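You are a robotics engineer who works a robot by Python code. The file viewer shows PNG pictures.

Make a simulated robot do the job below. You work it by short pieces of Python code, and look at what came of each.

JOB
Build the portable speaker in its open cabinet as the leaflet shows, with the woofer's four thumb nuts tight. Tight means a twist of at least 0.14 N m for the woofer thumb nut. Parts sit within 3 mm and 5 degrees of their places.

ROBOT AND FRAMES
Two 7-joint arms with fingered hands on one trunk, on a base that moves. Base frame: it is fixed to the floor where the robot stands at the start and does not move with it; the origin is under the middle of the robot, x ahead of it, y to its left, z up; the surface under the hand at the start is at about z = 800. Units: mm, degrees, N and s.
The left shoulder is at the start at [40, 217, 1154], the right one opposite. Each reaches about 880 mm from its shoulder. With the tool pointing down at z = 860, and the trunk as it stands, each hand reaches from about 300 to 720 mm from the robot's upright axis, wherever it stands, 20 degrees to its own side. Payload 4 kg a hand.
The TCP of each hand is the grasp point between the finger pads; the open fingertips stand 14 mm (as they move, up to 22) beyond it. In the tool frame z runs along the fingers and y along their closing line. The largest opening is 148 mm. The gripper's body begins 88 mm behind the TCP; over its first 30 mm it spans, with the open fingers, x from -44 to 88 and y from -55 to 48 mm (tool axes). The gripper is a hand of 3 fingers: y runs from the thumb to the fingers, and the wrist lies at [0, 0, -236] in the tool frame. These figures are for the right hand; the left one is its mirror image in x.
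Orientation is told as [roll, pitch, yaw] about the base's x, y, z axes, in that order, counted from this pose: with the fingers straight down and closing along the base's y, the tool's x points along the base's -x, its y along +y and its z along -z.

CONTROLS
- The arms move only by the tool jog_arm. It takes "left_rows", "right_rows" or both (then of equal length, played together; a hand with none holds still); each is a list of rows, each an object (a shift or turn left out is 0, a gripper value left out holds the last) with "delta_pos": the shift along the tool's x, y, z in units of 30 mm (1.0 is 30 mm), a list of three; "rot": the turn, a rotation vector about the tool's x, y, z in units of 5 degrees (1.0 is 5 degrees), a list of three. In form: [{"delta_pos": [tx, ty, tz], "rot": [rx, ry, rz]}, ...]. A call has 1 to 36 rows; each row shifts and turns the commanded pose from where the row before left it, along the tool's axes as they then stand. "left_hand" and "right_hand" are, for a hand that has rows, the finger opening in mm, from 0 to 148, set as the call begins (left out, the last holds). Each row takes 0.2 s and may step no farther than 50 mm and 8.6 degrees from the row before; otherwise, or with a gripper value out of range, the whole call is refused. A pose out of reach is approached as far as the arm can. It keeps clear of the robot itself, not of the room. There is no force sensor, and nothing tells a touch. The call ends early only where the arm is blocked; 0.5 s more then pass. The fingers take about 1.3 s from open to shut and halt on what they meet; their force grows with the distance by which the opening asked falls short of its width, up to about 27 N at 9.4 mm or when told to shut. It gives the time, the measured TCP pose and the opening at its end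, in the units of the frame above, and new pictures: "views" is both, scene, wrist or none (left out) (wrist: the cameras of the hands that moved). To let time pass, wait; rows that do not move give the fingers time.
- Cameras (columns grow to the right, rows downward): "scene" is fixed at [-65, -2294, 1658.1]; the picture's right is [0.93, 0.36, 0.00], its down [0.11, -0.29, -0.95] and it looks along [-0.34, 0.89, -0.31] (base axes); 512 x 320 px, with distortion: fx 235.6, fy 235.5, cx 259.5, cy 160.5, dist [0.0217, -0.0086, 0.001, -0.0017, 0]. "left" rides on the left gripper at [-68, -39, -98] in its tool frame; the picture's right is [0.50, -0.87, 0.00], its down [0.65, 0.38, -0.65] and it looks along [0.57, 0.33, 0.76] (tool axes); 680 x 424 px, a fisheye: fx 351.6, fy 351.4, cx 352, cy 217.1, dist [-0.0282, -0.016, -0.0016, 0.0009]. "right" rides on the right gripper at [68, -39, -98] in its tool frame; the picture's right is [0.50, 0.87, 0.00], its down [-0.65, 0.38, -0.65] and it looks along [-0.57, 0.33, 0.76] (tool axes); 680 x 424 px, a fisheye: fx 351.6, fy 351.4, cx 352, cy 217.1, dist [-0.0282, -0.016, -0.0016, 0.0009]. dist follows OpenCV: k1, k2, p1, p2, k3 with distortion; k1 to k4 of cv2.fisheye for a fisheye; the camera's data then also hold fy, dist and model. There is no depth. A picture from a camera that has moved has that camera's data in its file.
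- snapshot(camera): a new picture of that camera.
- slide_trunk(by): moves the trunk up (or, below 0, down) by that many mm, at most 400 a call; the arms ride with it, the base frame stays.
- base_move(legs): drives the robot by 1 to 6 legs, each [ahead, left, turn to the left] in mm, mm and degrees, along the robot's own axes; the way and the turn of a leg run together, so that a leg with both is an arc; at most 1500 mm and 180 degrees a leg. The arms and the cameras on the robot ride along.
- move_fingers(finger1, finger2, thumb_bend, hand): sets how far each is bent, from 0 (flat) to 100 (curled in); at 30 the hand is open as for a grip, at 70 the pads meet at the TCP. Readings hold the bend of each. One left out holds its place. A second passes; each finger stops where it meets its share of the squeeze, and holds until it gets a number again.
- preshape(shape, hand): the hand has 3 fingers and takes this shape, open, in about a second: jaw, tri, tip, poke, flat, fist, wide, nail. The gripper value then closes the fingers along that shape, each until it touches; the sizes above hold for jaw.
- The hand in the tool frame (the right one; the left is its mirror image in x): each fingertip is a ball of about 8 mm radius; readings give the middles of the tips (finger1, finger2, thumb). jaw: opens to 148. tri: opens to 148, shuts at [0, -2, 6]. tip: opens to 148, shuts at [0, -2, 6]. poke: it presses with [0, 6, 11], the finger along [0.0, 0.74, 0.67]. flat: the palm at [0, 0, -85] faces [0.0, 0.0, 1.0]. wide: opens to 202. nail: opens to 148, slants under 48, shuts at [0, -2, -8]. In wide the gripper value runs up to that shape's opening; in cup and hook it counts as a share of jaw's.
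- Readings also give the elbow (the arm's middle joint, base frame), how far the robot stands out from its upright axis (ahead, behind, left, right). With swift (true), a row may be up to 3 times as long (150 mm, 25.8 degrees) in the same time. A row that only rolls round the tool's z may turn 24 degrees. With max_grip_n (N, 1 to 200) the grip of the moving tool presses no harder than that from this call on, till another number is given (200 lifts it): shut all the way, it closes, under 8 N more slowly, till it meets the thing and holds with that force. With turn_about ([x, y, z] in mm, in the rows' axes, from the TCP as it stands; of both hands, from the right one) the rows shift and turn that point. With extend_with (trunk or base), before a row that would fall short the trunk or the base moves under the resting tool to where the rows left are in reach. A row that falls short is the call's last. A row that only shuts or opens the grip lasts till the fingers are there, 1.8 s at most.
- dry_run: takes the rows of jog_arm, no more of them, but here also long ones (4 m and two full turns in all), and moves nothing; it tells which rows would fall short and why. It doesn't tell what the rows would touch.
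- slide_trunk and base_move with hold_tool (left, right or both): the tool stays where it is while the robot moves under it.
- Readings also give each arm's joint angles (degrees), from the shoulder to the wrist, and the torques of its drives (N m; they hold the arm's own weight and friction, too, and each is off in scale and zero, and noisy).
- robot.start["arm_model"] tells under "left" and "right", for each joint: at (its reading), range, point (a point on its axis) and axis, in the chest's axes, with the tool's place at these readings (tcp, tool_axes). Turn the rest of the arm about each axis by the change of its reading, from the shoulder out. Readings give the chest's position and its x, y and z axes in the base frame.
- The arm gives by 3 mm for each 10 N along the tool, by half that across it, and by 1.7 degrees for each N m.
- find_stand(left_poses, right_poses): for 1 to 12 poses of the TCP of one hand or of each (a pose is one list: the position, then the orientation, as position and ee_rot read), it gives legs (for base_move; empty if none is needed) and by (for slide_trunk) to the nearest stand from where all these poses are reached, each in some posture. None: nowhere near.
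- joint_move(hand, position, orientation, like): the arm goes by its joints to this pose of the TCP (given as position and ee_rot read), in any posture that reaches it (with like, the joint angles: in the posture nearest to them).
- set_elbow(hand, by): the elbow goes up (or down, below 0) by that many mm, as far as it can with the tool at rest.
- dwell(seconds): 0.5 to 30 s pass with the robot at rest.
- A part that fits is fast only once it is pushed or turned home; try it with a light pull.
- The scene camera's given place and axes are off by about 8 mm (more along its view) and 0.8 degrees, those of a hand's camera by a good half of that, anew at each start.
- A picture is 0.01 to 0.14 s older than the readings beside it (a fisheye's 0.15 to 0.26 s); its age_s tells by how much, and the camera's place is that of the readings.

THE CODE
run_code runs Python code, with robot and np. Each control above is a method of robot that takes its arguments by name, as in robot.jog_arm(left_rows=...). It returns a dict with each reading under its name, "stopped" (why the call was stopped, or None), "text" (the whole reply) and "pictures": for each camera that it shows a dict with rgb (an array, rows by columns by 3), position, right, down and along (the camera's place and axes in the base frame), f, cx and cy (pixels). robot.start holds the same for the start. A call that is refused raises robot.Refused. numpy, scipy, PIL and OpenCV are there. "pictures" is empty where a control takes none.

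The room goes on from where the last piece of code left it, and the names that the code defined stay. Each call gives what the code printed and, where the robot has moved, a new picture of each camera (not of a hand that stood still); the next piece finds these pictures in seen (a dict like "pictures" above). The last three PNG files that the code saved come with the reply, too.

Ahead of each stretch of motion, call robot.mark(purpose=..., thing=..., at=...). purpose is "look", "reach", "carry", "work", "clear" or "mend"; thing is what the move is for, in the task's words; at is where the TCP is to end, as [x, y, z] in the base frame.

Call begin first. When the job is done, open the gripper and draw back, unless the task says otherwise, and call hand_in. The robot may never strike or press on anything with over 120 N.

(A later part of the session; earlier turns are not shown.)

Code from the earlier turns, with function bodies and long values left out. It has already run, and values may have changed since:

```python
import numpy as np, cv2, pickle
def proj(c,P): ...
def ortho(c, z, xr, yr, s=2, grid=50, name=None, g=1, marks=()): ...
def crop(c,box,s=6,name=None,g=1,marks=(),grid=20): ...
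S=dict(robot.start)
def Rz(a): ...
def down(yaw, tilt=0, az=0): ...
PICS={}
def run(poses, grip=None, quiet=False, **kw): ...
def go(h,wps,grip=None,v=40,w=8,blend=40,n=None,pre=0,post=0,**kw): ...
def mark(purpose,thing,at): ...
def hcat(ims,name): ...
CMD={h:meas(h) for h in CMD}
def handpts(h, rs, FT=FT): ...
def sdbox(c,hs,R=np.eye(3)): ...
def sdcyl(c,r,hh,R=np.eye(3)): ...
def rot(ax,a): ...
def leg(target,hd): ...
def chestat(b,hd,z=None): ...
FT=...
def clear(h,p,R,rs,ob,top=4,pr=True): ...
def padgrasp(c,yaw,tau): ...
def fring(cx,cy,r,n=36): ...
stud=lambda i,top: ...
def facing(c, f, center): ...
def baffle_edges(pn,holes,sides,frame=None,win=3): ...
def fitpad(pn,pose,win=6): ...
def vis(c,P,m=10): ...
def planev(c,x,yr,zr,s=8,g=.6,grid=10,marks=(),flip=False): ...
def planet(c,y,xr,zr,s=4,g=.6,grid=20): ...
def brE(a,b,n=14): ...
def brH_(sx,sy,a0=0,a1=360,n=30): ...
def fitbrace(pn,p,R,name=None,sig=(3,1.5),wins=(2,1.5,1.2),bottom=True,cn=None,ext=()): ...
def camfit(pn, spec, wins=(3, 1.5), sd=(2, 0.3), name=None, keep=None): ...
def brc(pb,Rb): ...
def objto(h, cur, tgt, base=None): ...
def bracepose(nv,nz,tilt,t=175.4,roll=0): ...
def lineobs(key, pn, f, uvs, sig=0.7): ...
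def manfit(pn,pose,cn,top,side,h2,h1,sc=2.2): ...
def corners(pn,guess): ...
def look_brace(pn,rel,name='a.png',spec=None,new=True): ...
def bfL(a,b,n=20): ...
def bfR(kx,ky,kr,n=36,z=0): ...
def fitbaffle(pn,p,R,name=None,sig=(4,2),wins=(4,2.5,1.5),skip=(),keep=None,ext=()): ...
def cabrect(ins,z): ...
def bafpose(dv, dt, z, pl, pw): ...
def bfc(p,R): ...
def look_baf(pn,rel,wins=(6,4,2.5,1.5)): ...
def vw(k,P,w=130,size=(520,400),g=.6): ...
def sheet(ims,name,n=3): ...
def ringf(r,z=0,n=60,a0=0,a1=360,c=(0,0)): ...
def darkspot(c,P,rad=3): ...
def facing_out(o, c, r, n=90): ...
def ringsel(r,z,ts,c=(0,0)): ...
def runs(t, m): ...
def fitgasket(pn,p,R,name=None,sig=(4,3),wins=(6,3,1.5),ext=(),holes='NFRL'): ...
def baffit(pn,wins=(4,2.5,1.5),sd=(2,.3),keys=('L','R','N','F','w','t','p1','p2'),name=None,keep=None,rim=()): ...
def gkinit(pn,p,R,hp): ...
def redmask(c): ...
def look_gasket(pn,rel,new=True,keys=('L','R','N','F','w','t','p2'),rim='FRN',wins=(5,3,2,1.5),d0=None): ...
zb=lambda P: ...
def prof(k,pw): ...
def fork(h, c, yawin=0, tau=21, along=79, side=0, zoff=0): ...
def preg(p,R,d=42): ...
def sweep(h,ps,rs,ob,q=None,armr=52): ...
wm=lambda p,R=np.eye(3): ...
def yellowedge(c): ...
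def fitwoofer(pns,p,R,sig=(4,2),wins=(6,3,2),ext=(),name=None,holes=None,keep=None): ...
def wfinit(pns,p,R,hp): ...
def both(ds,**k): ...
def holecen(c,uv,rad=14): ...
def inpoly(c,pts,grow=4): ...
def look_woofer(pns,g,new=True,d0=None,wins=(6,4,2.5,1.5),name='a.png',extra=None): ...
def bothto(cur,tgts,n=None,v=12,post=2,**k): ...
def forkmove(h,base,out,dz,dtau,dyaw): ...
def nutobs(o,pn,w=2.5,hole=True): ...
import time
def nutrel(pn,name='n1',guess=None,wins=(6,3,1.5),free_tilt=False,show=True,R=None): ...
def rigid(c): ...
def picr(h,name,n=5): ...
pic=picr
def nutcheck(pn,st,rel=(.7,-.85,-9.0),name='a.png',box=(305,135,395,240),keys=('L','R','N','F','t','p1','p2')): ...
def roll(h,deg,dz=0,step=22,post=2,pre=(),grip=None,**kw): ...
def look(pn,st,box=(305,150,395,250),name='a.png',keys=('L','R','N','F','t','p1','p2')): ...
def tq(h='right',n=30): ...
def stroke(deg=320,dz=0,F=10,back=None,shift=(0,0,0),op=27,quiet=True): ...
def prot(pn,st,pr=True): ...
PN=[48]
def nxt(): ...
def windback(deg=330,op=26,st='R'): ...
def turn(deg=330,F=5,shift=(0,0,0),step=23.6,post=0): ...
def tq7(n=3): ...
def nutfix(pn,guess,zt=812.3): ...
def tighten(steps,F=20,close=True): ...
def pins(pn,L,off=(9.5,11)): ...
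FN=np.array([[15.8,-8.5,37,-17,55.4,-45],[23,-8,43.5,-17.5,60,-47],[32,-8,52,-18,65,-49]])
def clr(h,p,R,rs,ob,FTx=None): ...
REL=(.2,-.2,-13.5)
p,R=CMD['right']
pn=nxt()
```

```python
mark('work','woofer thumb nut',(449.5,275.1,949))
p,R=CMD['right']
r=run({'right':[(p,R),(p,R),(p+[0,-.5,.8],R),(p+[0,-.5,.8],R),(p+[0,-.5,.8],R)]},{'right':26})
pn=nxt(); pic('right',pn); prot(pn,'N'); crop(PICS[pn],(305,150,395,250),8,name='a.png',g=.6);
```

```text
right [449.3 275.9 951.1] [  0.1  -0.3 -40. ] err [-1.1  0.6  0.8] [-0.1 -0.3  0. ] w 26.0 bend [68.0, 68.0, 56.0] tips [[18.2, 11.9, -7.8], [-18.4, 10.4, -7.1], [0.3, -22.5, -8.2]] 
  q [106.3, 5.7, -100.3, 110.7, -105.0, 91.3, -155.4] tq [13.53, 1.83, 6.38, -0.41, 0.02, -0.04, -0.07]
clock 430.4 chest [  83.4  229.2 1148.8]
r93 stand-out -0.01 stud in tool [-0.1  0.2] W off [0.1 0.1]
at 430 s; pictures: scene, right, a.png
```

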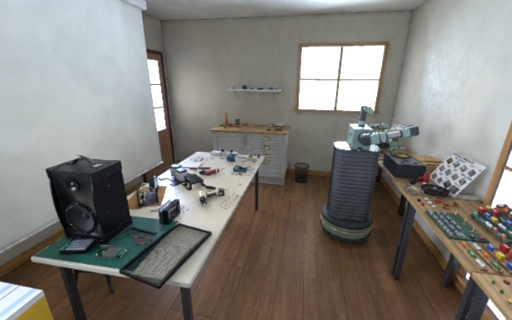

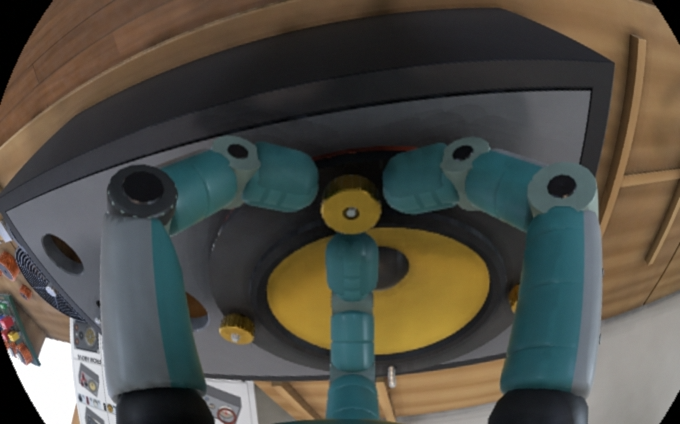

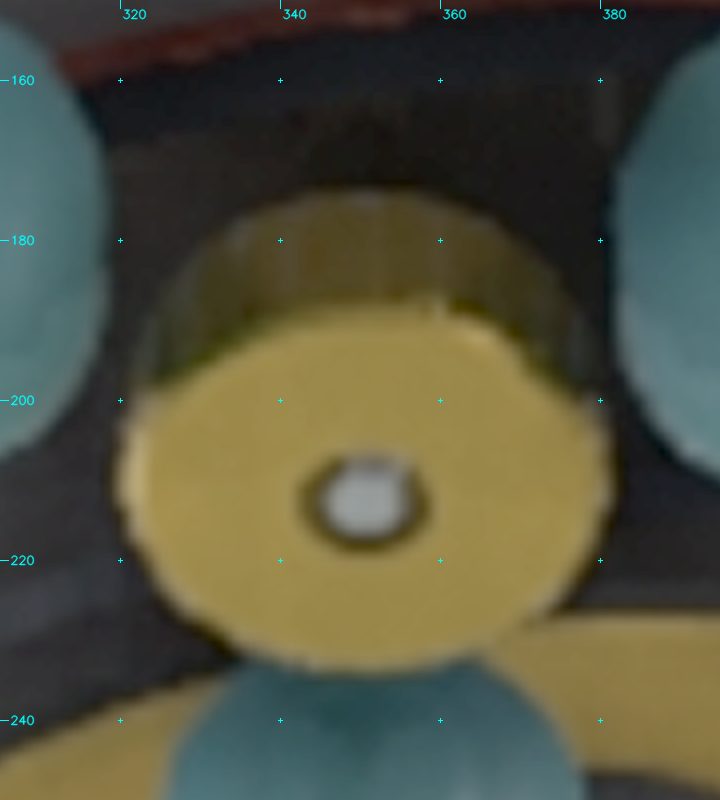

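```python
def rundown(st,zs=(950.8,950.2,949.6,949.2),last=0):
    for z in zs:
        c=PICS['r%d'%(PN[0]-1)]; dz=float(np.clip(z-c['tcp'][0][2],-2,1)); dz=0 if abs(dz)<.6 else dz*.8
        turn(F=6,shift=(0,0,dz)); o=windback(st=st)
        if o is None or o[0]-last<.3: print('little advance'); break
        last=o[0]
    crop(PICS['r%d'%(PN[0]-1)],(305,150,395,250),8,name='a.png',g=.6); print(CMD['right'][0],PICS['r%d'%(PN[0]-1)]['tcp'][0])
rundown('N')
```

```text
w 17.4 17.1 tips [[13.5, 8.0, -8.9], [-12.6, 8.9, -8.9], [0.3, -15.7, -9.5]] tq [12.8, -1.59, 7.14, 1.38, -0.35, -0.27, 0.0] tcp [450.4 275.9 949.6] 435.1
r94 stand-out 0.62 stud in tool [ 2.4 -0.1] W off [-1.9  1.4]
  w 17.6 16.8 tips [[13.9, 9.2, -7.9], [-11.4, 8.6, -8.8], [0.1, -16.2, -9.1]] tq [13.13, -1.35, 7.17, 1.66, 0.13, 0.24, -0.11] tcp [449.7 275.4 951.4] 444.3
r95 stand-out 1.49 stud in tool [ 0.9 -0.5] W off [-1.1  0.1]
  w 16.3 16.3 tips [[13.6, 6.9, -8.8], [-13.1, 7.5, -9.3], [0.2, -15.7, -9.0]] tq [13.12, -0.27, 7.13, 0.82, -0.25, 0.0, -0.01] tcp [450.1 276.  948.3] 453.7
r96 stand-out 1.90 stud in tool [0.3 0.6] W off [0.1 0.6]
  w 16.7 16.2 tips [[14.5, 6.7, -7.6], [-12.7, 6.6, -7.9], [-0.2, -16.9, -8.2]] tq [13.38, -0.12, 7.06, 0.35, -0.48, 0.13, 0.0] tcp [450.3 274.4 949.1] 463.1
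r97 stand-out 2.81 stud in tool [ 1.5 -0.4] W off [-1.5  0.6]
[450.4       275.3       949.3924354] [451.97521165 273.97676567 949.46806102]
at 468 s; pictures: scene, a.png
```

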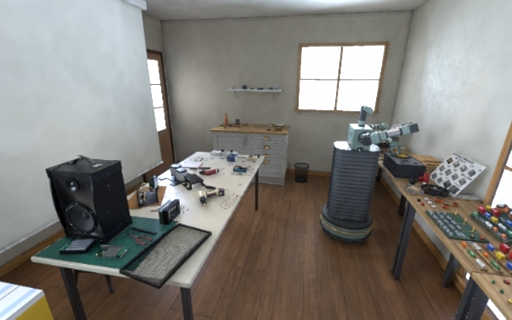

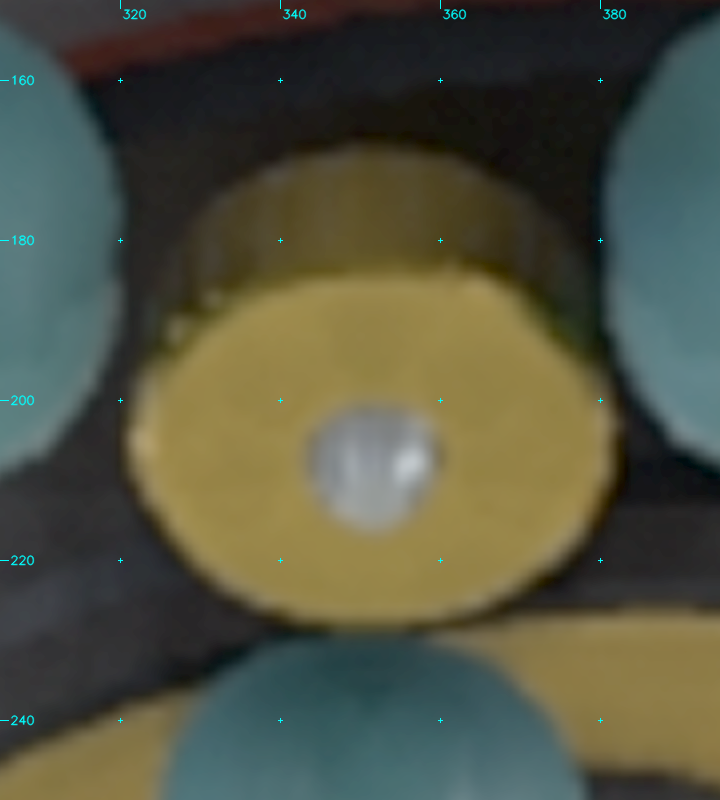

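```python
p,R=CMD['right']
r=run({'right':[(p+[-.6,.3,-.8],R)]},quiet=True)
ks=tighten([240,37.5,37.5]); print(tq7(1))
```

```text
240 tq7 -0.04 w 14.9 [[12.9, 7.0, -7.5], [-13.1, 6.8, -8.6], [-1.1, -16.1, -8.3]] [448.5 275.6 948.6] q1 14.01
37.5 tq7 0.12 w 14.6 [[15.1, 4.9, -8.0], [-11.3, 9.9, -9.4], [-0.1, -15.5, -7.7]] [449.2 277.5 948.6] q1 13.43
37.5 tq7 0.16 w 14.5 [[13.5, 4.8, -8.2], [-10.8, 8.2, -8.5], [-1.1, -15.1, -9.1]] [449.1 277.3 948.7] q1 12.5
[0.16, 0.17]
at 477 s; pictures: scene, right, b.png
```

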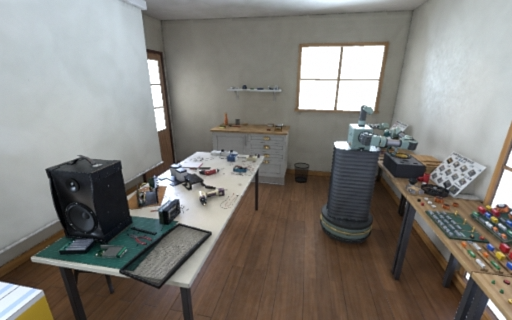

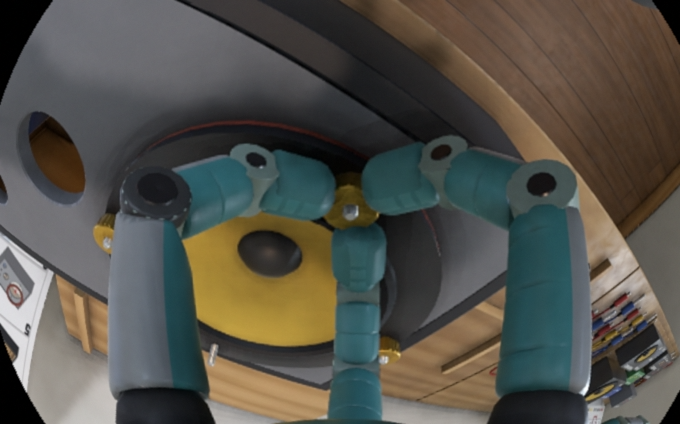

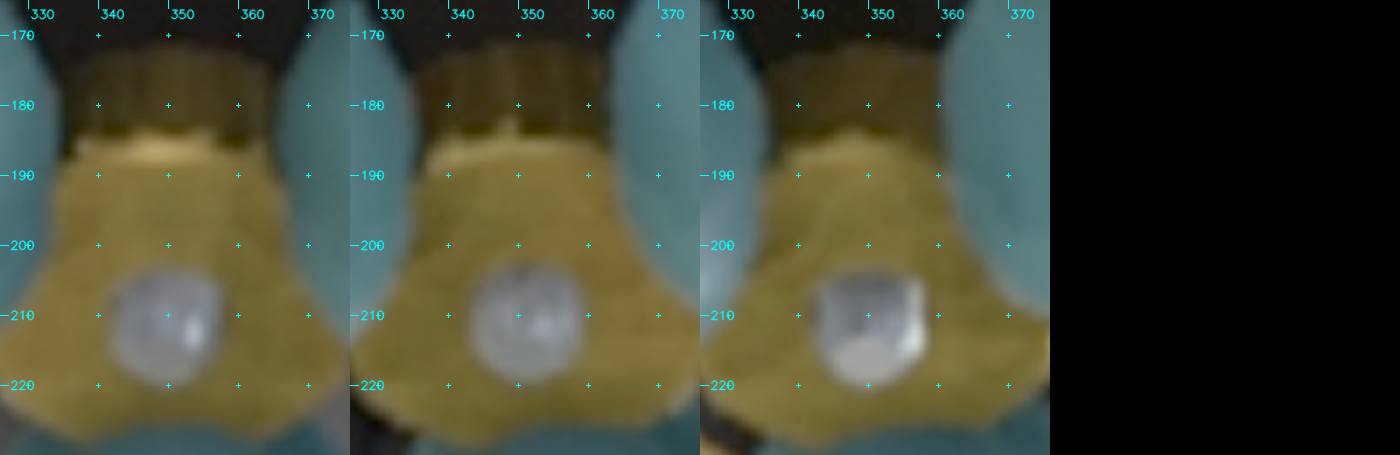

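```python
print(S['right_joint angles'],S["right joints allow a turn about the tool's z of"])
k0=ks[-1]; ks=tighten([22.5,15],close=False); print(tq7(2)); print(S['right_joint angles'])
sheet([crop(PICS[k],(326,165,376,230),9,g=.6,grid=10) for k in [k0]+ks],'b.png',3)
```

```text
[85.3, 5.1, -78.0, 110.6, -137.2, 128.9, 142.6] [50.0, -330.0]
22.5 tq7 0.34 w 14.3 [[12.5, 6.0, -7.8], [-13.0, 7.9, -9.2], [-0.4, -14.9, -7.8]] [449.8 275.2 950. ] q1 12.0
15 tq7 0.2 w 14.3 [[12.9, 7.8, -8.1], [-14.7, 3.9, -8.6], [0.3, -14.5, -8.9]] [449.9 275.2 950.5] q1 11.56
[0.2, 0.14, 0.09]
[80.3, 4.0, -72.8, 110.6, -148.0, 140.1, 172.5]
at 480 s; pictures: scene, right, b.png
```

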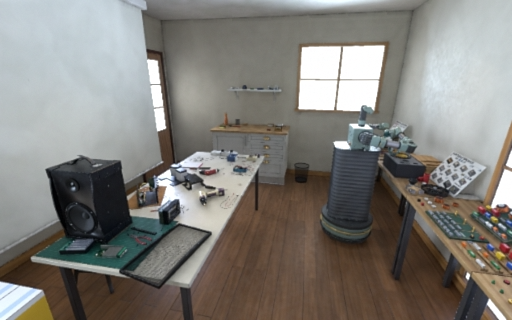

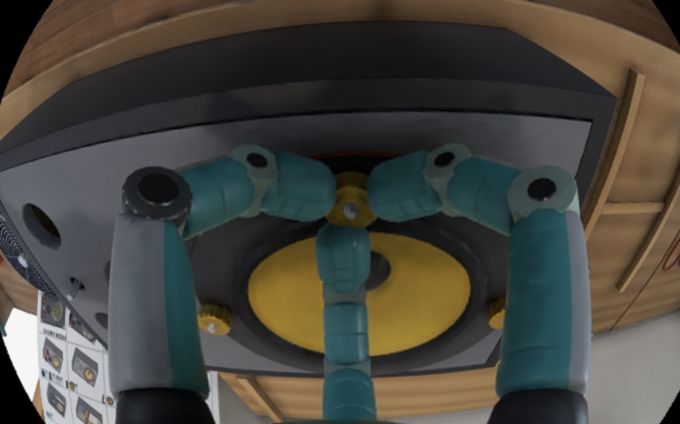

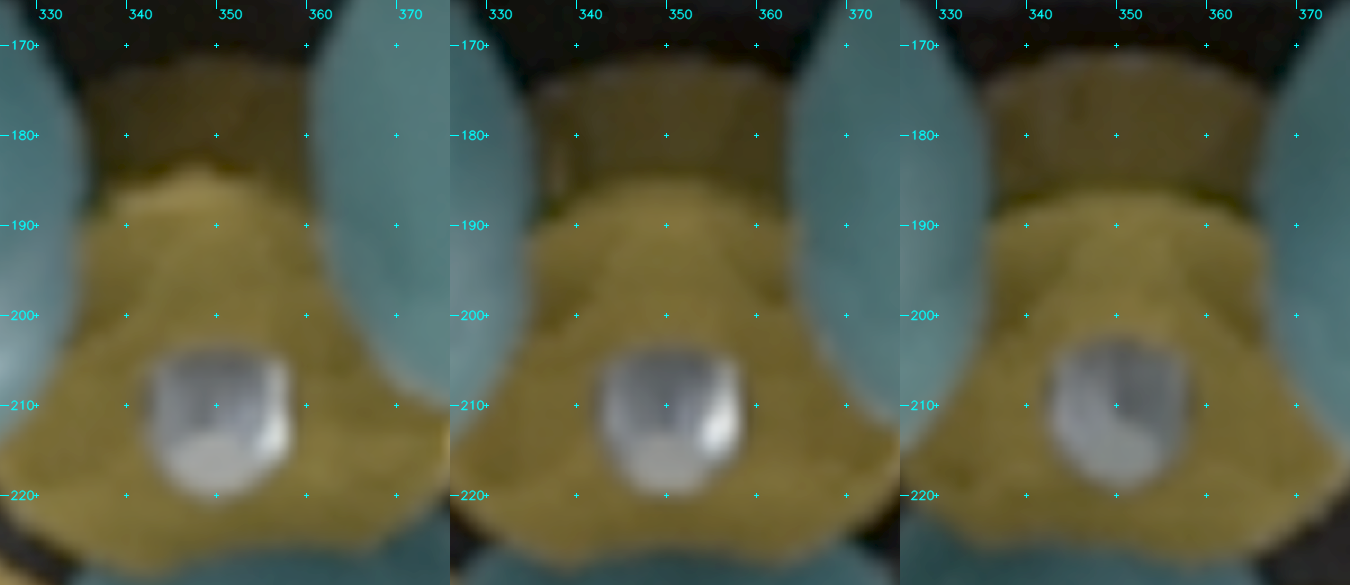

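```python
o=windback(deg=130,st='N')
ks=tighten([30,22.5,7.5]); print(tq7(1)); prot(ks[-1],'N')
```

```text
r103 stand-out 3.49 stud in tool [-0.3  1.1] W off [-1.2  0.2]
30 tq7 0.21 w 15.6 [[14.8, 4.4, -7.6], [-10.7, 12.2, -9.0], [-0.5, -14.5, -9.3]] [448.8 275.1 949.9] q1 12.09
22.5 tq7 0.27 w 15.7 [[14.0, 4.3, -9.2], [-11.3, 11.9, -9.1], [-0.5, -14.5, -9.3]] [448.3 276.  949.5] q1 12.91
7.5 tq7 0.2 w 15.5 [[12.4, 9.9, -9.7], [-15.4, 5.0, -9.0], [-0.5, -14.5, -9.3]] [450.1 276.3 950.6] q1 12.2
[0.2, 0.2]
r106 stand-out 3.67 stud in tool [-0.6  0.4] W off [0.1 0.7]
at 488 s; pictures: scene, right, b.png
```

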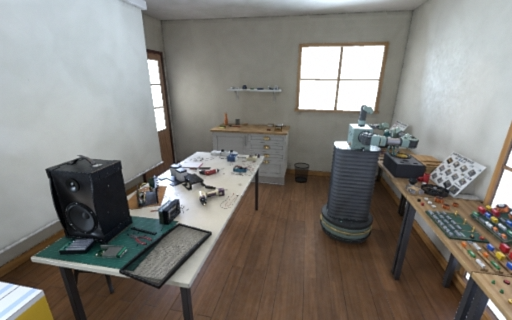

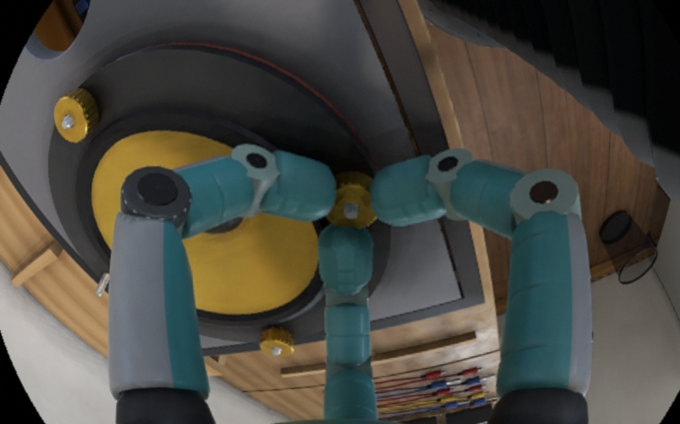

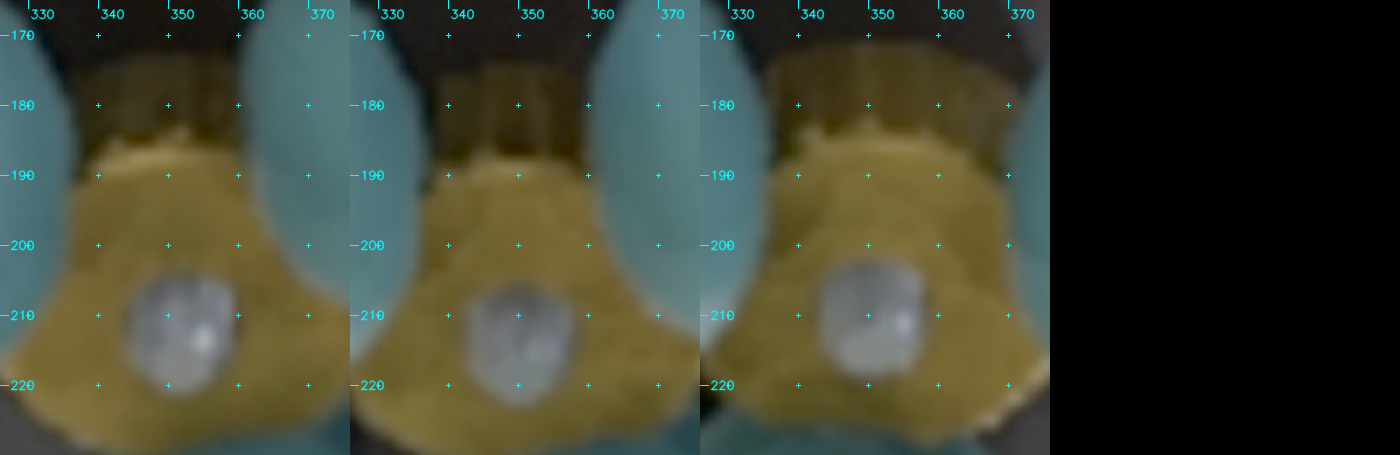

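```python
ims=[]
for k in('l40','l46','r37','r69','r3','r23'):
    im=ortho(PICS[k],901,(630,860),(40,330),s=1.55,grid=20,g=.7); cv2.putText(im,k,(5,350),0,.6,(0,255,0),1); ims.append(im)
sheet(ims,'a.png',3)
hcat([crop(PICS['r37'],(330,240,560,400),3.2,g=.7),crop(PICS['r69'],(190,290,420,424),3.2,g=.7)],'b.png')
hcat([crop(PICS['r3'],(130,200,260,340),5,g=.7),crop(PICS['r23'],(380,0,560,220),3.5,g=.7)],'c.png')
```

```text
at 488 s; pictures: a.png, b.png, c.png
```

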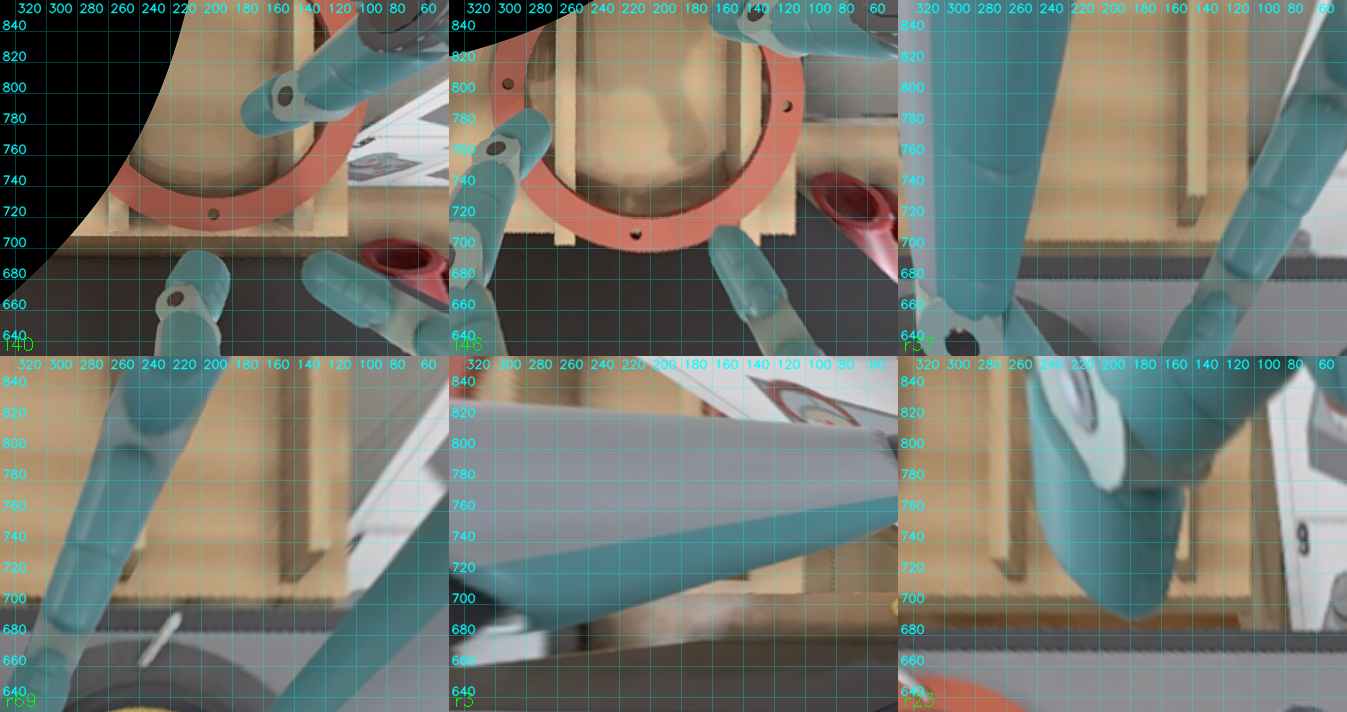

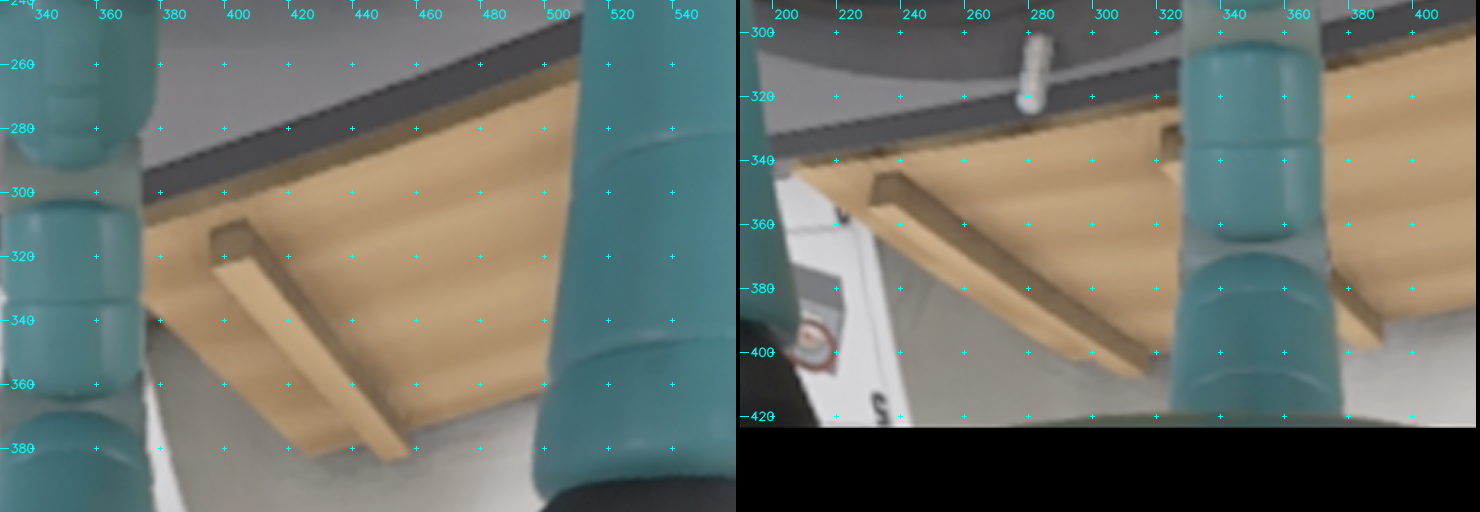

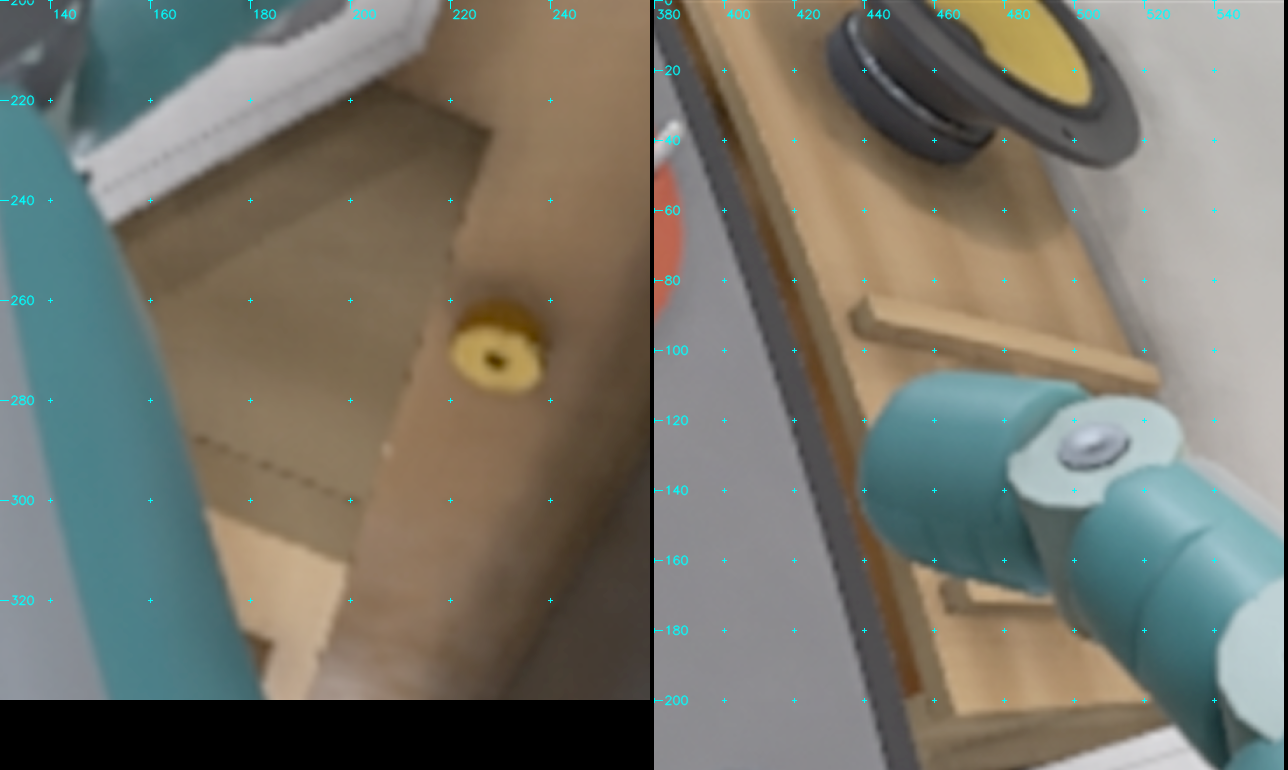

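```python
from scipy.optimize import minimize
nl=np.array([-np.sin(np.radians(60)),0,.5]); ul=np.array([.5,0,np.sin(np.radians(60))])
OG=dict(cab=sdbox([530.1,199.8,868.9],[119.3,189.1,66],Rz(-.2)),woof=sdcyl([530.4,274.8,945],92,16),shaft=sdcyl([530,64.7,940],4,12),
 rtop=sdbox([811,298,895],[105,195,6]),rside=sdbox([811,109,848],[105,6,47]),st1=sdbox([810,142,907],[96,6,6]),st2=sdbox([810,254,907],[96,6,6]),
 leaf=sdbox(np.array([722,-121,803])+150*ul-2*nl,[150,209,2],np.stack([ul,[0,1,0],nl],1)),table=sdbox([680,200,783],[300,900,20]),wall=sdbox([1020,200,1200],[100,900,600]),
 p2=sdcyl([637,-77,843],28,41),p1=sdcyl([622,-33,829],28,42,rot([0,0,1],22)@rot([0,1,0],90)))
FX=np.vstack([FT,[[122,-30,104,-37,76,-52]]])
DV={'f1':np.array([.866,.5]),'f2':np.array([-.866,.5]),'th':np.array([0,-1.])}
def tipT(f,r,FTx=FX): return np.r_[DV[f]*r,np.interp(r,FTx[:,0],FTx[:,1])]
def evalpose(R,f,rs,tgt,ob=OG,det=False):
    i=('f1','f2','th').index(f); p=tgt-R@tipT(f,rs[i]); P,Rr,Lb=handpts('right',rs,FX); X=p+P@R.T; out=[]
    own=np.array([l==f+'0' for l in Lb])
    for k,g in ob.items():
        d=g(X)-Rr
        if k=='table': d=d[~own]
        j=d.argmin(); out.append((round(float(d[j]),2),k,np.array(Lb)[~own][j] if k=='table' else Lb[j]))
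    out.sort(); return (p,out[:4]) if det else out[0][0]
T4=np.array([690.7,157.3,819.])
res=[]; rng=np.random.default_rng(0); t0=time.time()
for f in('f1','f2','th'):
  for rp in(82,109):
    for trial in range(14):
        az=rng.uniform(0,360); tilt=rng.uniform(10,70); yaw=rng.uniform(0,360)
        ro=[rng.choice([10,109]),rng.choice([10,109])]
        i=('f1','f2','th').index(f); rs=list(ro); rs.insert(i,rp)
        # start with the probe on the low side
        fa={'th':-90,'f1':150,'f2':30}[f]; yaw=az+180-fa
        fun=lambda x:-evalpose(down(*x),f,rs,T4)
        s=minimize(fun,[yaw,tilt,az],method='Nelder-Mead',options=dict(maxfev=90,initial_simplex=np.array([yaw,tilt,az])+np.vstack([np.zeros(3),np.eye(3)*15])))
        res.append((-s.fun,f,tuple(int(a) for a in rs),s.x.round(0)))
res.sort(key=lambda a:-a[0]); print(time.time()-t0)
for a in res[:24]: print(a,evalpose(down(*a[3]),a[1],a[2],T4,det=True))
```

```text
12.19143271446228
(np.float64(11.66), 'f1', (109, 109, 109), array([53., 44., 23.])) (array([769.80116053, 190.8749465 , 886.92324873]), [(10.67, 'cab', 'palm'), (12.33, 'rtop', 'f12'), (17.09, 'st1', 'palm'), (19.53, 'rside', 'cam')])
(np.float64(11.64), 'f2', (109, 109, 109), array([168.,  42.,  12.])) (array([774.21820845, 186.701637  , 883.48326098]), [(11.3, 'rtop', 'f22'), (12.02, 'cab', 'palm'), (14.23, 'leaf', 'f10'), (17.85, 'st2', 'th1')])
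(np.float64(10.3), 'f2', (109, 109, 109), array([474.,  44., 323.])) (array([760.46426719, 107.11248789, 886.91170001]), [(9.53, 'cab', 'palm'), (10.77, 'rtop', 'f22'), (16.99, 'st1', 'th0'), (23.85, 'table', np.str_('f21'))])
(np.float64(9.35), 'f2', (10, 109, 109), array([464.,  45., 312.])) (array([750.19410577,  96.91210061, 888.3656351 ]), [(8.57, 'cab', 'palm'), (9.53, 'rtop', 'f10'), (9.74, 'rside', 'f10'), (10.46, 'leaf', 'f10')])
(np.float64(9.05), 'f2', (10, 109, 109), array([460.,  43., 309.])) (array([746.98816169,  90.81484651, 885.40184912]), [(8.28, 'rtop', 'f22'), (10.21, 'cab', 'palm'), (10.91, 'st1', 'th0'), (12.24, 'leaf', 'f10')])
(np.float64(9.0), 'f1', (109, 109, 109), array([81., 42., 50.])) (array([745.96187265, 226.11578915, 883.87180391]), [(8.85, 'rtop', 'f12'), (9.25, 'cab', 'palm'), (10.82, 'st1', 'palm'), (15.98, 'rside', 'cam')])
(np.float64(4.79), 'th', (109, 10, 82), array([558.,  37., 280.])) (array([712.57301373,  98.97218248, 872.66038552]), [(3.99, 'rtop', 'f10'), (4.7, 'rside', 'f20'), (5.48, 'cab', 'palm'), (9.79, 'leaf', 'f11')])
(np.float64(4.44), 'f1', (109, 10, 109), array([83., 65., 69.])) (array([738.13657931, 197.03770614, 909.37988715]), [(4.04, 'rtop', 'f12'), (4.65, 'leaf', 'cam'), (4.98, 'rside', 'f12'), (6.39, 'cab', 'palm')])
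(np.float64(3.09), 'f1', (109, 10, 109), array([113.,  50.,  86.])) (array([701.85147159, 234.97638673, 895.41898961]), [(2.98, 'rtop', 'f12'), (3.55, 'cab', 'palm'), (5.24, 'st1', 'cam'), (9.91, 'rside', 'cam')])
(np.float64(2.46), 'th', (109, 10, 109), array([543.,  55., 271.])) (array([695.74879782,  86.02136427, 902.01943652]), [(1.43, 'cab', 'palm'), (3.1, 'rtop', 'th2'), (4.67, 'leaf', 'f10'), (22.01, 'table', np.str_('th1'))])
(np.float64(1.93), 'th', (109, 109, 109), array([540.,  53., 268.])) (array([691.91184448,  83.00268554, 899.47857856]), [(1.93, 'rtop', 'th2'), (2.36, 'cab', 'palm'), (7.37, 'leaf', 'f10'), (22.39, 'table', np.str_('th1'))])
(np.float64(1.26), 'th', (109, 109, 82), array([570.,  38., 295.])) (array([722.82039346, 105.32829456, 874.02019772]), [(0.36, 'cab', 'f20'), (1.92, 'rtop', 'f10'), (2.19, 'st1', 'f10'), (8.75, 'rside', 'f10')])
(np.float64(1.22), 'f1', (82, 109, 109), array([46., 33., 20.])) (array([754.05061166, 174.2696355 , 868.58261407]), [(0.99, 'leaf', 'th1'), (1.49, 'rtop', 'th0'), (1.84, 'st2', 'f20'), (4.59, 'rside', 'th0')])
(np.float64(1.21), 'th', (10, 10, 82), array([547.,  -0., 242.])) (array([700.69328616,  75.91121557, 825.        ]), [(0.8, 'rtop', 'th2'), (0.81, 'st1', 'cam'), (2.04, 'cab', 'palm'), (3.17, 'leaf', 'f11')])
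(np.float64(1.09), 'f2', (109, 82, 109), array([198.,  35.,  49.])) (array([733.58157359, 204.44988834, 870.93999249]), [(1.08, 'cab', 'palm'), (1.12, 'rtop', 'f10'), (9.28, 'st1', 'f10'), (22.64, 'table', np.str_('f21'))])
(np.float64(0.65), 'th', (109, 109, 109), array([530.,  49., 259.])) (array([677.36454729,  78.72532298, 894.14350899]), [(0.65, 'rtop', 'th2'), (0.72, 'cab', 'f20'), (11.45, 'st1', 'cam'), (23.06, 'leaf', 'f10')])
(np.float64(0.39), 'f2', (109, 109, 10), array([238.,  37.,  92.])) (array([695.03916238, 250.86547961, 875.78477826]), [(-0.54, 'cab', 'th1'), (1.14, 'rtop', 'f22'), (8.11, 'st2', 'f11'), (11.88, 'st1', 'f22')])
(np.float64(0.17), 'f2', (109, 82, 109), array([444.,  17., 289.])) (array([722.31945282,  87.42483435, 848.62052621]), [(-0.37, 'leaf', 'th2'), (-0.07, 'cab', 'f10'), (0.29, 'rtop', 'f22'), (3.17, 'rside', 'th1')])
(np.float64(-0.04), 'f2', (109, 82, 109), array([182.,  37.,  37.])) (array([744.21755158, 188.68113713, 872.95183083]), [(-0.35, 'cab', 'palm'), (-0.0, 'st1', 'f10'), (0.33, 'rtop', 'f10'), (11.35, 'rside', 'f10')])
(np.float64(-0.21), 'f1', (109, 109, 109), array([144.,  67., 106.])) (array([661.74590331, 203.24551714, 914.12364631]), [(-0.85, 'cab', 'palm'), (-0.84, 'woof', 'f20'), (0.26, 'rtop', 'f12'), (0.32, 'rside', 'f12')])
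(np.float64(-0.23), 'f2', (109, 109, 109), array([398.,  58., 253.])) (array([662.10744684,  96.26534254, 905.34277526]), [(-1.4, 'cab', 'palm'), (0.5, 'rtop', 'f22'), (21.39, 'table', np.str_('f21')), (26.68, 'st1', 'palm')])
(np.float64(-0.58), 'th', (10, 109, 82), array([568.,  17., 331.])) (array([725.03418218,  87.20560104, 844.84451912]), [(-1.31, 'leaf', 'f10'), (-0.9, 'rtop', 'f12'), (0.36, 'cab', 'palm'), (0.54, 'p1', 'f20')])
(np.float64(-1.13), 'th', (10, 109, 109), array([572.,  60., 296.])) (array([728.81362356, 105.14625856, 907.46298697]), [(-1.26, 'rtop', 'cam'), (-1.26, 'st2', 'cam'), (-0.77, 'cab', 'palm'), (4.76, 'rside', 'f10')])
(np.float64(-2.87), 'f2', (10, 109, 10), array([211.,  58.,  64.])) (array([725.13892292, 214.90047838, 905.56779901]), [(-3.03, 'rtop', 'f10'), (-2.9, 'cab', 'palm'), (13.87, 'st2', 'th0'), (17.6, 'st1', 'palm')])
at 488 s; pictures: none, as the robot has not moved
```

```python
OGn={k:v for k,v in OG.items() if k!='table'}
for t in(70,60,50,40,30,20):
    row=[]
    for v in(690,695,700,705):
        best=max((clr('right',[v,t,802],down(y),(22.5,)*3,OGn,FN)[0],y) for y in range(-20,300,10))
        row.append((v,best[0][0],best[0][1],best[1]))
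    print(t,row)
path=[np.array([690.7+(700-690.7)*s,157.3+(35-157.3)*s,819]) for s in np.linspace(0,1,7)]
for rs,x0 in(((109,109,109),[168,42,12]),((109,109,109),[114,44,323]),((10,109,109),[104,45,312]),((10,109,109),[140,45,345])):
    x=np.array(x0,float); print(rs)
    for T in path:
        s=minimize(lambda y:-evalpose(down(*y),'f2',rs,T)+.02*np.abs(y-x).sum(),x,method='Nelder-Mead',options=dict(maxfev=120,initial_simplex=x+np.vstack([np.zeros(3),np.eye(3)*6]))); x=s.x
        p,o=evalpose(down(*x),'f2',rs,T,det=True); cam=p+down(*x)@[67,-37,-100]; nt=T-[0,0,7]
        los=min(OG[k](np.linspace(nt,cam,60)[3:]).min() for k in('rtop','rside','cab','st1','leaf'))
        print('  ',T.round(0),x.round(0),o[:2],'los %.1f'%los)
```

```text
70 [(690, -10.8, 'leaf', 100), (695, -10.7, 'leaf', 80), (700, -10.9, 'rtop', 110), (705, -11.6, 'rtop', 240)]
60 [(690, -10.8, 'leaf', 100), (695, -10.2, 'leaf', 90), (700, -10.0, 'leaf', 110), (705, -9.2, 'leaf', 100)]
50 [(690, -10.8, 'leaf', 100), (695, -10.2, 'leaf', 90), (700, -10.0, 'leaf', 110), (705, -9.2, 'leaf', 100)]
40 [(690, -10.8, 'leaf', 100), (695, -10.2, 'leaf', 90), (700, -10.0, 'leaf', 110), (705, -9.2, 'leaf', 100)]
30 [(690, -10.8, 'leaf', 100), (695, -10.2, 'leaf', 90), (700, -10.0, 'leaf', 110), (705, -9.2, 'leaf', 100)]
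20 [(690, -10.8, 'leaf', 100), (695, -10.7, 'leaf', 100), (700, -10.0, 'leaf', 110), (705, -9.2, 'leaf', 100)]
(109, 109, 109)
   [691. 157. 819.] [169.  42.  13.] [(11.67, 'cab', 'palm'), (11.67, 'rtop', 'f22')] los -5.4
   [692. 137. 819.] [175.  42.  18.] [(11.11, 'cab', 'palm'), (11.11, 'rtop', 'f22')] los -5.5
   [694. 117. 819.] [183.  45.  25.] [(4.3, 'cab', 'palm'), (4.3, 'rside', 'f20')] los -4.5
   [695.  96. 819.] [193.  45.  37.] [(4.66, 'rside', 'f20'), (4.68, 'cab', 'palm')] los -4.5
   [697.  76. 819.] [204.  39.  48.] [(11.87, 'cab', 'palm'), (11.87, 'leaf', 'f11')] los -4.8
   [698.  55. 819.] [210.  37.  50.] [(9.41, 'cab', 'palm'), (9.41, 'leaf', 'f11')] los 4.1
   [700.  35. 819.] [215.  33.  50.] [(6.84, 'leaf', 'f11'), (6.84, 'st1', 'f10')] los 11.9
(109, 109, 109)
   [691. 157. 819.] [125.  45. 331.] [(11.34, 'rtop', 'f22'), (11.35, 'cab', 'palm')] los -4.7
   [692. 137. 819.] [125.  45. 334.] [(11.13, 'cab', 'palm'), (11.13, 'rtop', 'f22')] los -4.8
   [694. 117. 819.] [125.  45. 334.] [(4.3, 'rside', 'f20'), (9.58, 'rtop', 'f22')] los -5.7
   [695.  96. 819.] [125.  45. 334.] [(4.66, 'rside', 'f20'), (8.08, 'rtop', 'f22')] los 10.5
   [697.  76. 819.] [127.  44. 335.] [(16.24, 'leaf', 'th1'), (16.24, 'rtop', 'f22')] los 28.3
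   [698.  55. 819.] [132.  47. 331.] [(14.62, 'cab', 'palm'), (14.62, 'leaf', 'th1')] los 27.0
   [700.  35. 819.] [139.  49. 335.] [(11.78, 'leaf', 'th1'), (11.78, 'rtop', 'th0')] los 25.8
(10, 109, 109)
   [691. 157. 819.] [104.  45. 312.] [(9.35, 'cab', 'palm'), (9.35, 'rtop', 'f22')] los -4.6
   [692. 137. 819.] [105.  46. 313.] [(9.09, 'cab', 'palm'), (9.09, 'rtop', 'f22')] los -5.2
   [694. 117. 819.] [105.  46. 313.] [(4.3, 'rside', 'f20'), (7.54, 'rtop', 'f22')] los -1.0
   [695.  96. 819.] [108.  47. 313.] [(4.66, 'leaf', 'f10'), (4.66, 'rside', 'f20')] los 11.7
   [697.  76. 819.] [113.  54. 313.] [(7.96, 'cab', 'palm'), (7.96, 'leaf', 'f10')] los 28.1
   [698.  55. 819.] [116.  59. 309.] [(6.94, 'leaf', 'f10'), (6.96, 'cab', 'palm')] los 27.8
   [700.  35. 819.] [122.  62. 310.] [(2.79, 'leaf', 'f10'), (2.79, 'rtop', 'palm')] los 26.3
(10, 109, 109)
   [691. 157. 819.] [130.  57. 327.] [(-4.54, 'cab', 'palm'), (-4.53, 'rtop', 'f10')] los -1.5
   [692. 137. 819.] [ 98.  57. 304.] [(-2.73, 'cab', 'palm'), (12.14, 'woof', 'palm')] los 3.5
   [694. 117. 819.] [ 98.  57. 301.] [(4.3, 'cab', 'palm'), (4.3, 'rside', 'f20')] los -0.9
   [695.  96. 819.] [101.  56. 305.] [(4.51, 'cab', 'palm'), (4.51, 'rside', 'f20')] los 10.4
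   [697.  76. 819.] [113.  54. 313.] [(7.97, 'rtop', 'f22'), (7.99, 'leaf', 'f10')] los 28.1
   [698.  55. 819.] [116.  59. 309.] [(6.95, 'cab', 'palm'), (6.96, 'leaf', 'f10')] los 27.8
   [700.  35. 819.] [122.  62. 310.] [(2.8, 'leaf', 'th1'), (2.8, 'rtop', 'palm')] los 26.3
at 488 s; pictures: none, as the robot has not moved
```

```python
hcat([ortho(PICS['r32'],829,(560,740),(-140,40),s=3.6,grid=20,g=.7),ortho(PICS['r23'],829,(560,740),(-140,40),s=3.6,grid=20,g=.7)],'a.png')
FTRI=np.array([[15,6,27,-13,46,-41],[22,6,35,-14,51,-44],[30,6,41,-12,59,-41]])
def bestspot(FTx,z,r,ob,ts,vs,tilts=(0,)):
    P,Rr,Lb=handpts('right',(r,)*3,FTx)
    for t in ts:
        row=[]
        for v in vs:
            b=(-99,)
            for tl in tilts:
              for y in range(-20,300,5):
                X=np.array([v,t,z])+P@down(y,tl,180).T
                m=min((float((g(X)-Rr).min()),k) for k,g in ob.items())
                if m[0]>b[0]: b=(round(m[0],1),m[1],y,tl)
            row.append((v,)+b)
        print(t,row)
print('nail, port 1 there'); bestspot(FN,802,21,OGn,(40,20,0,-20),(685,695,703))
print('nail, port 1 gone'); bestspot(FN,802,21,{k:v for k,v in OGn.items() if k!='p1'},(30,20,10,0,-10),(675,685,695))
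print('tri, port 1 there'); bestspot(FTRI,816.5,21,OGn,(45,35,25,15),(690,697,703),(0,5,10))
```

```text
nail, port 1 there
40 [(685, -13.0, 'p1', 75, 0), (695, -10.6, 'leaf', 100, 0), (703, -10.0, 'leaf', 65, 0)]
20 [(685, -12.4, 'cab', 45, 0), (695, -10.1, 'p1', 45, 0), (703, -10.0, 'leaf', -5, 0)]
0 [(685, -10.3, 'cab', 20, 0), (695, -10.4, 'cab', 260, 0), (703, -10.0, 'leaf', -5, 0)]
-20 [(685, -12.0, 'cab', -20, 0), (695, -10.6, 'leaf', 220, 0), (703, -10.0, 'leaf', -5, 0)]
nail, port 1 gone
30 [(675, -22.5, 'cab', 195, 0), (685, -12.5, 'cab', 195, 0), (695, -8.8, 'cab', 55, 0)]
20 [(675, -19.7, 'cab', 210, 0), (685, -12.4, 'cab', 45, 0), (695, -5.6, 'leaf', 50, 0)]
10 [(675, -16.6, 'cab', 205, 0), (685, -9.7, 'cab', 60, 0), (695, -2.4, 'cab', 40, 0)]
0 [(675, -12.1, 'cab', 195, 0), (685, -6.5, 'cab', 25, 0), (695, -0.0, 'cab', 35, 0)]
-10 [(675, -6.7, 'cab', 35, 0), (685, -2.1, 'cab', 45, 0), (695, 1.6, 'cab', 30, 0)]
tri, port 1 there
45 [(690, -1.6, 'leaf', 75, 5), (697, -1.7, 'leaf', 70, 0), (703, 1.7, 'cab', 30, 10)]
35 [(690, -1.6, 'p1', 190, 5), (697, -1.7, 'leaf', 70, 0), (703, 1.7, 'cab', 270, 10)]
25 [(690, -1.6, 'leaf', 105, 5), (697, -1.2, 'cab', 55, 5), (703, 1.8, 'cab', 30, 10)]
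15 [(690, -1.6, 'leaf', 105, 5), (697, -1.1, 'p1', 45, 10), (703, 1.8, 'cab', 30, 10)]
at 488 s; pictures: a.png
```

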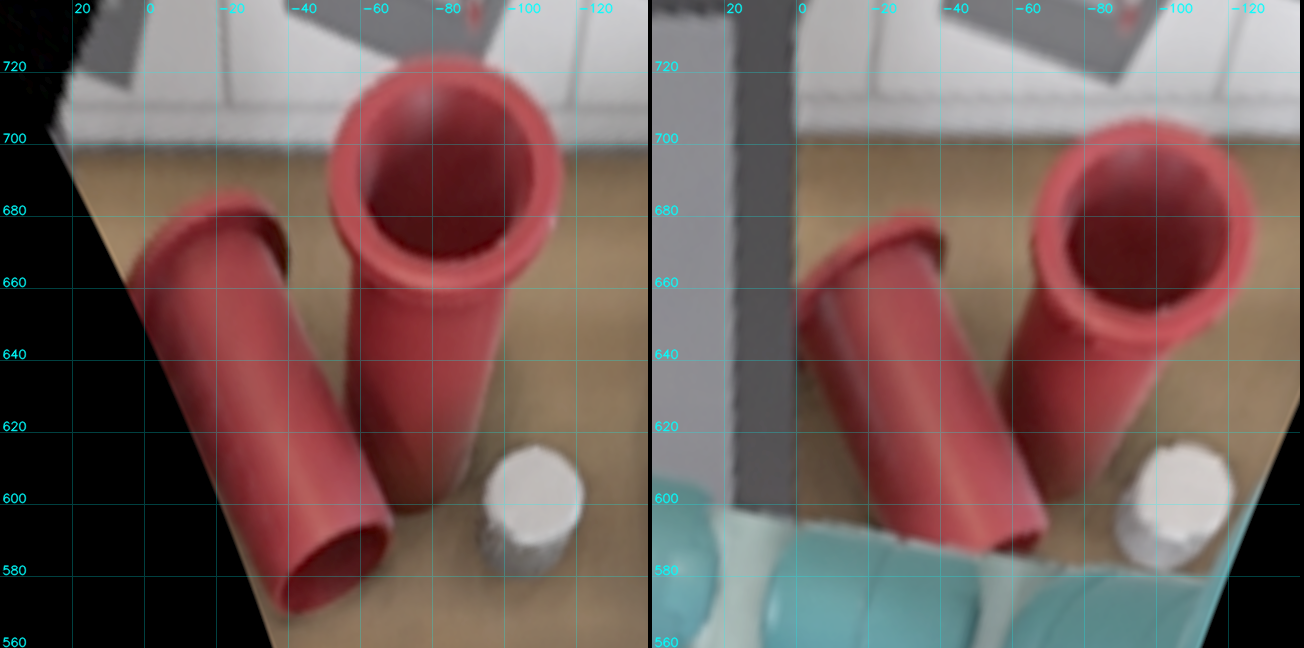

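```python
ims=[vw(k,np.array([620,-70,840.]),110,(460,400)) for k in('r32','r23','r22','r15','r18','l46','r33','r66','r86')]
sheet(ims,'a.png',3)
hcat([crop(PICS['r32'],(530,0,660,125),5.5,g=.8,grid=10),crop(PICS['r23'],(355,300,475,424),5.5,g=.8,grid=10)],'b.png')
hcat([crop(PICS['r22'],(345,150,470,285),5.5,g=.8,grid=10),crop(PICS['l46'],tuple(np.r_[proj(PICS['l46'],[640,-50,840])-60,proj(PICS['l46'],[640,-50,840])+60].astype(int)),5.5,g=.8,grid=10)],'c.png')
```

```text
at 488 s; pictures: a.png, b.png, c.png
```

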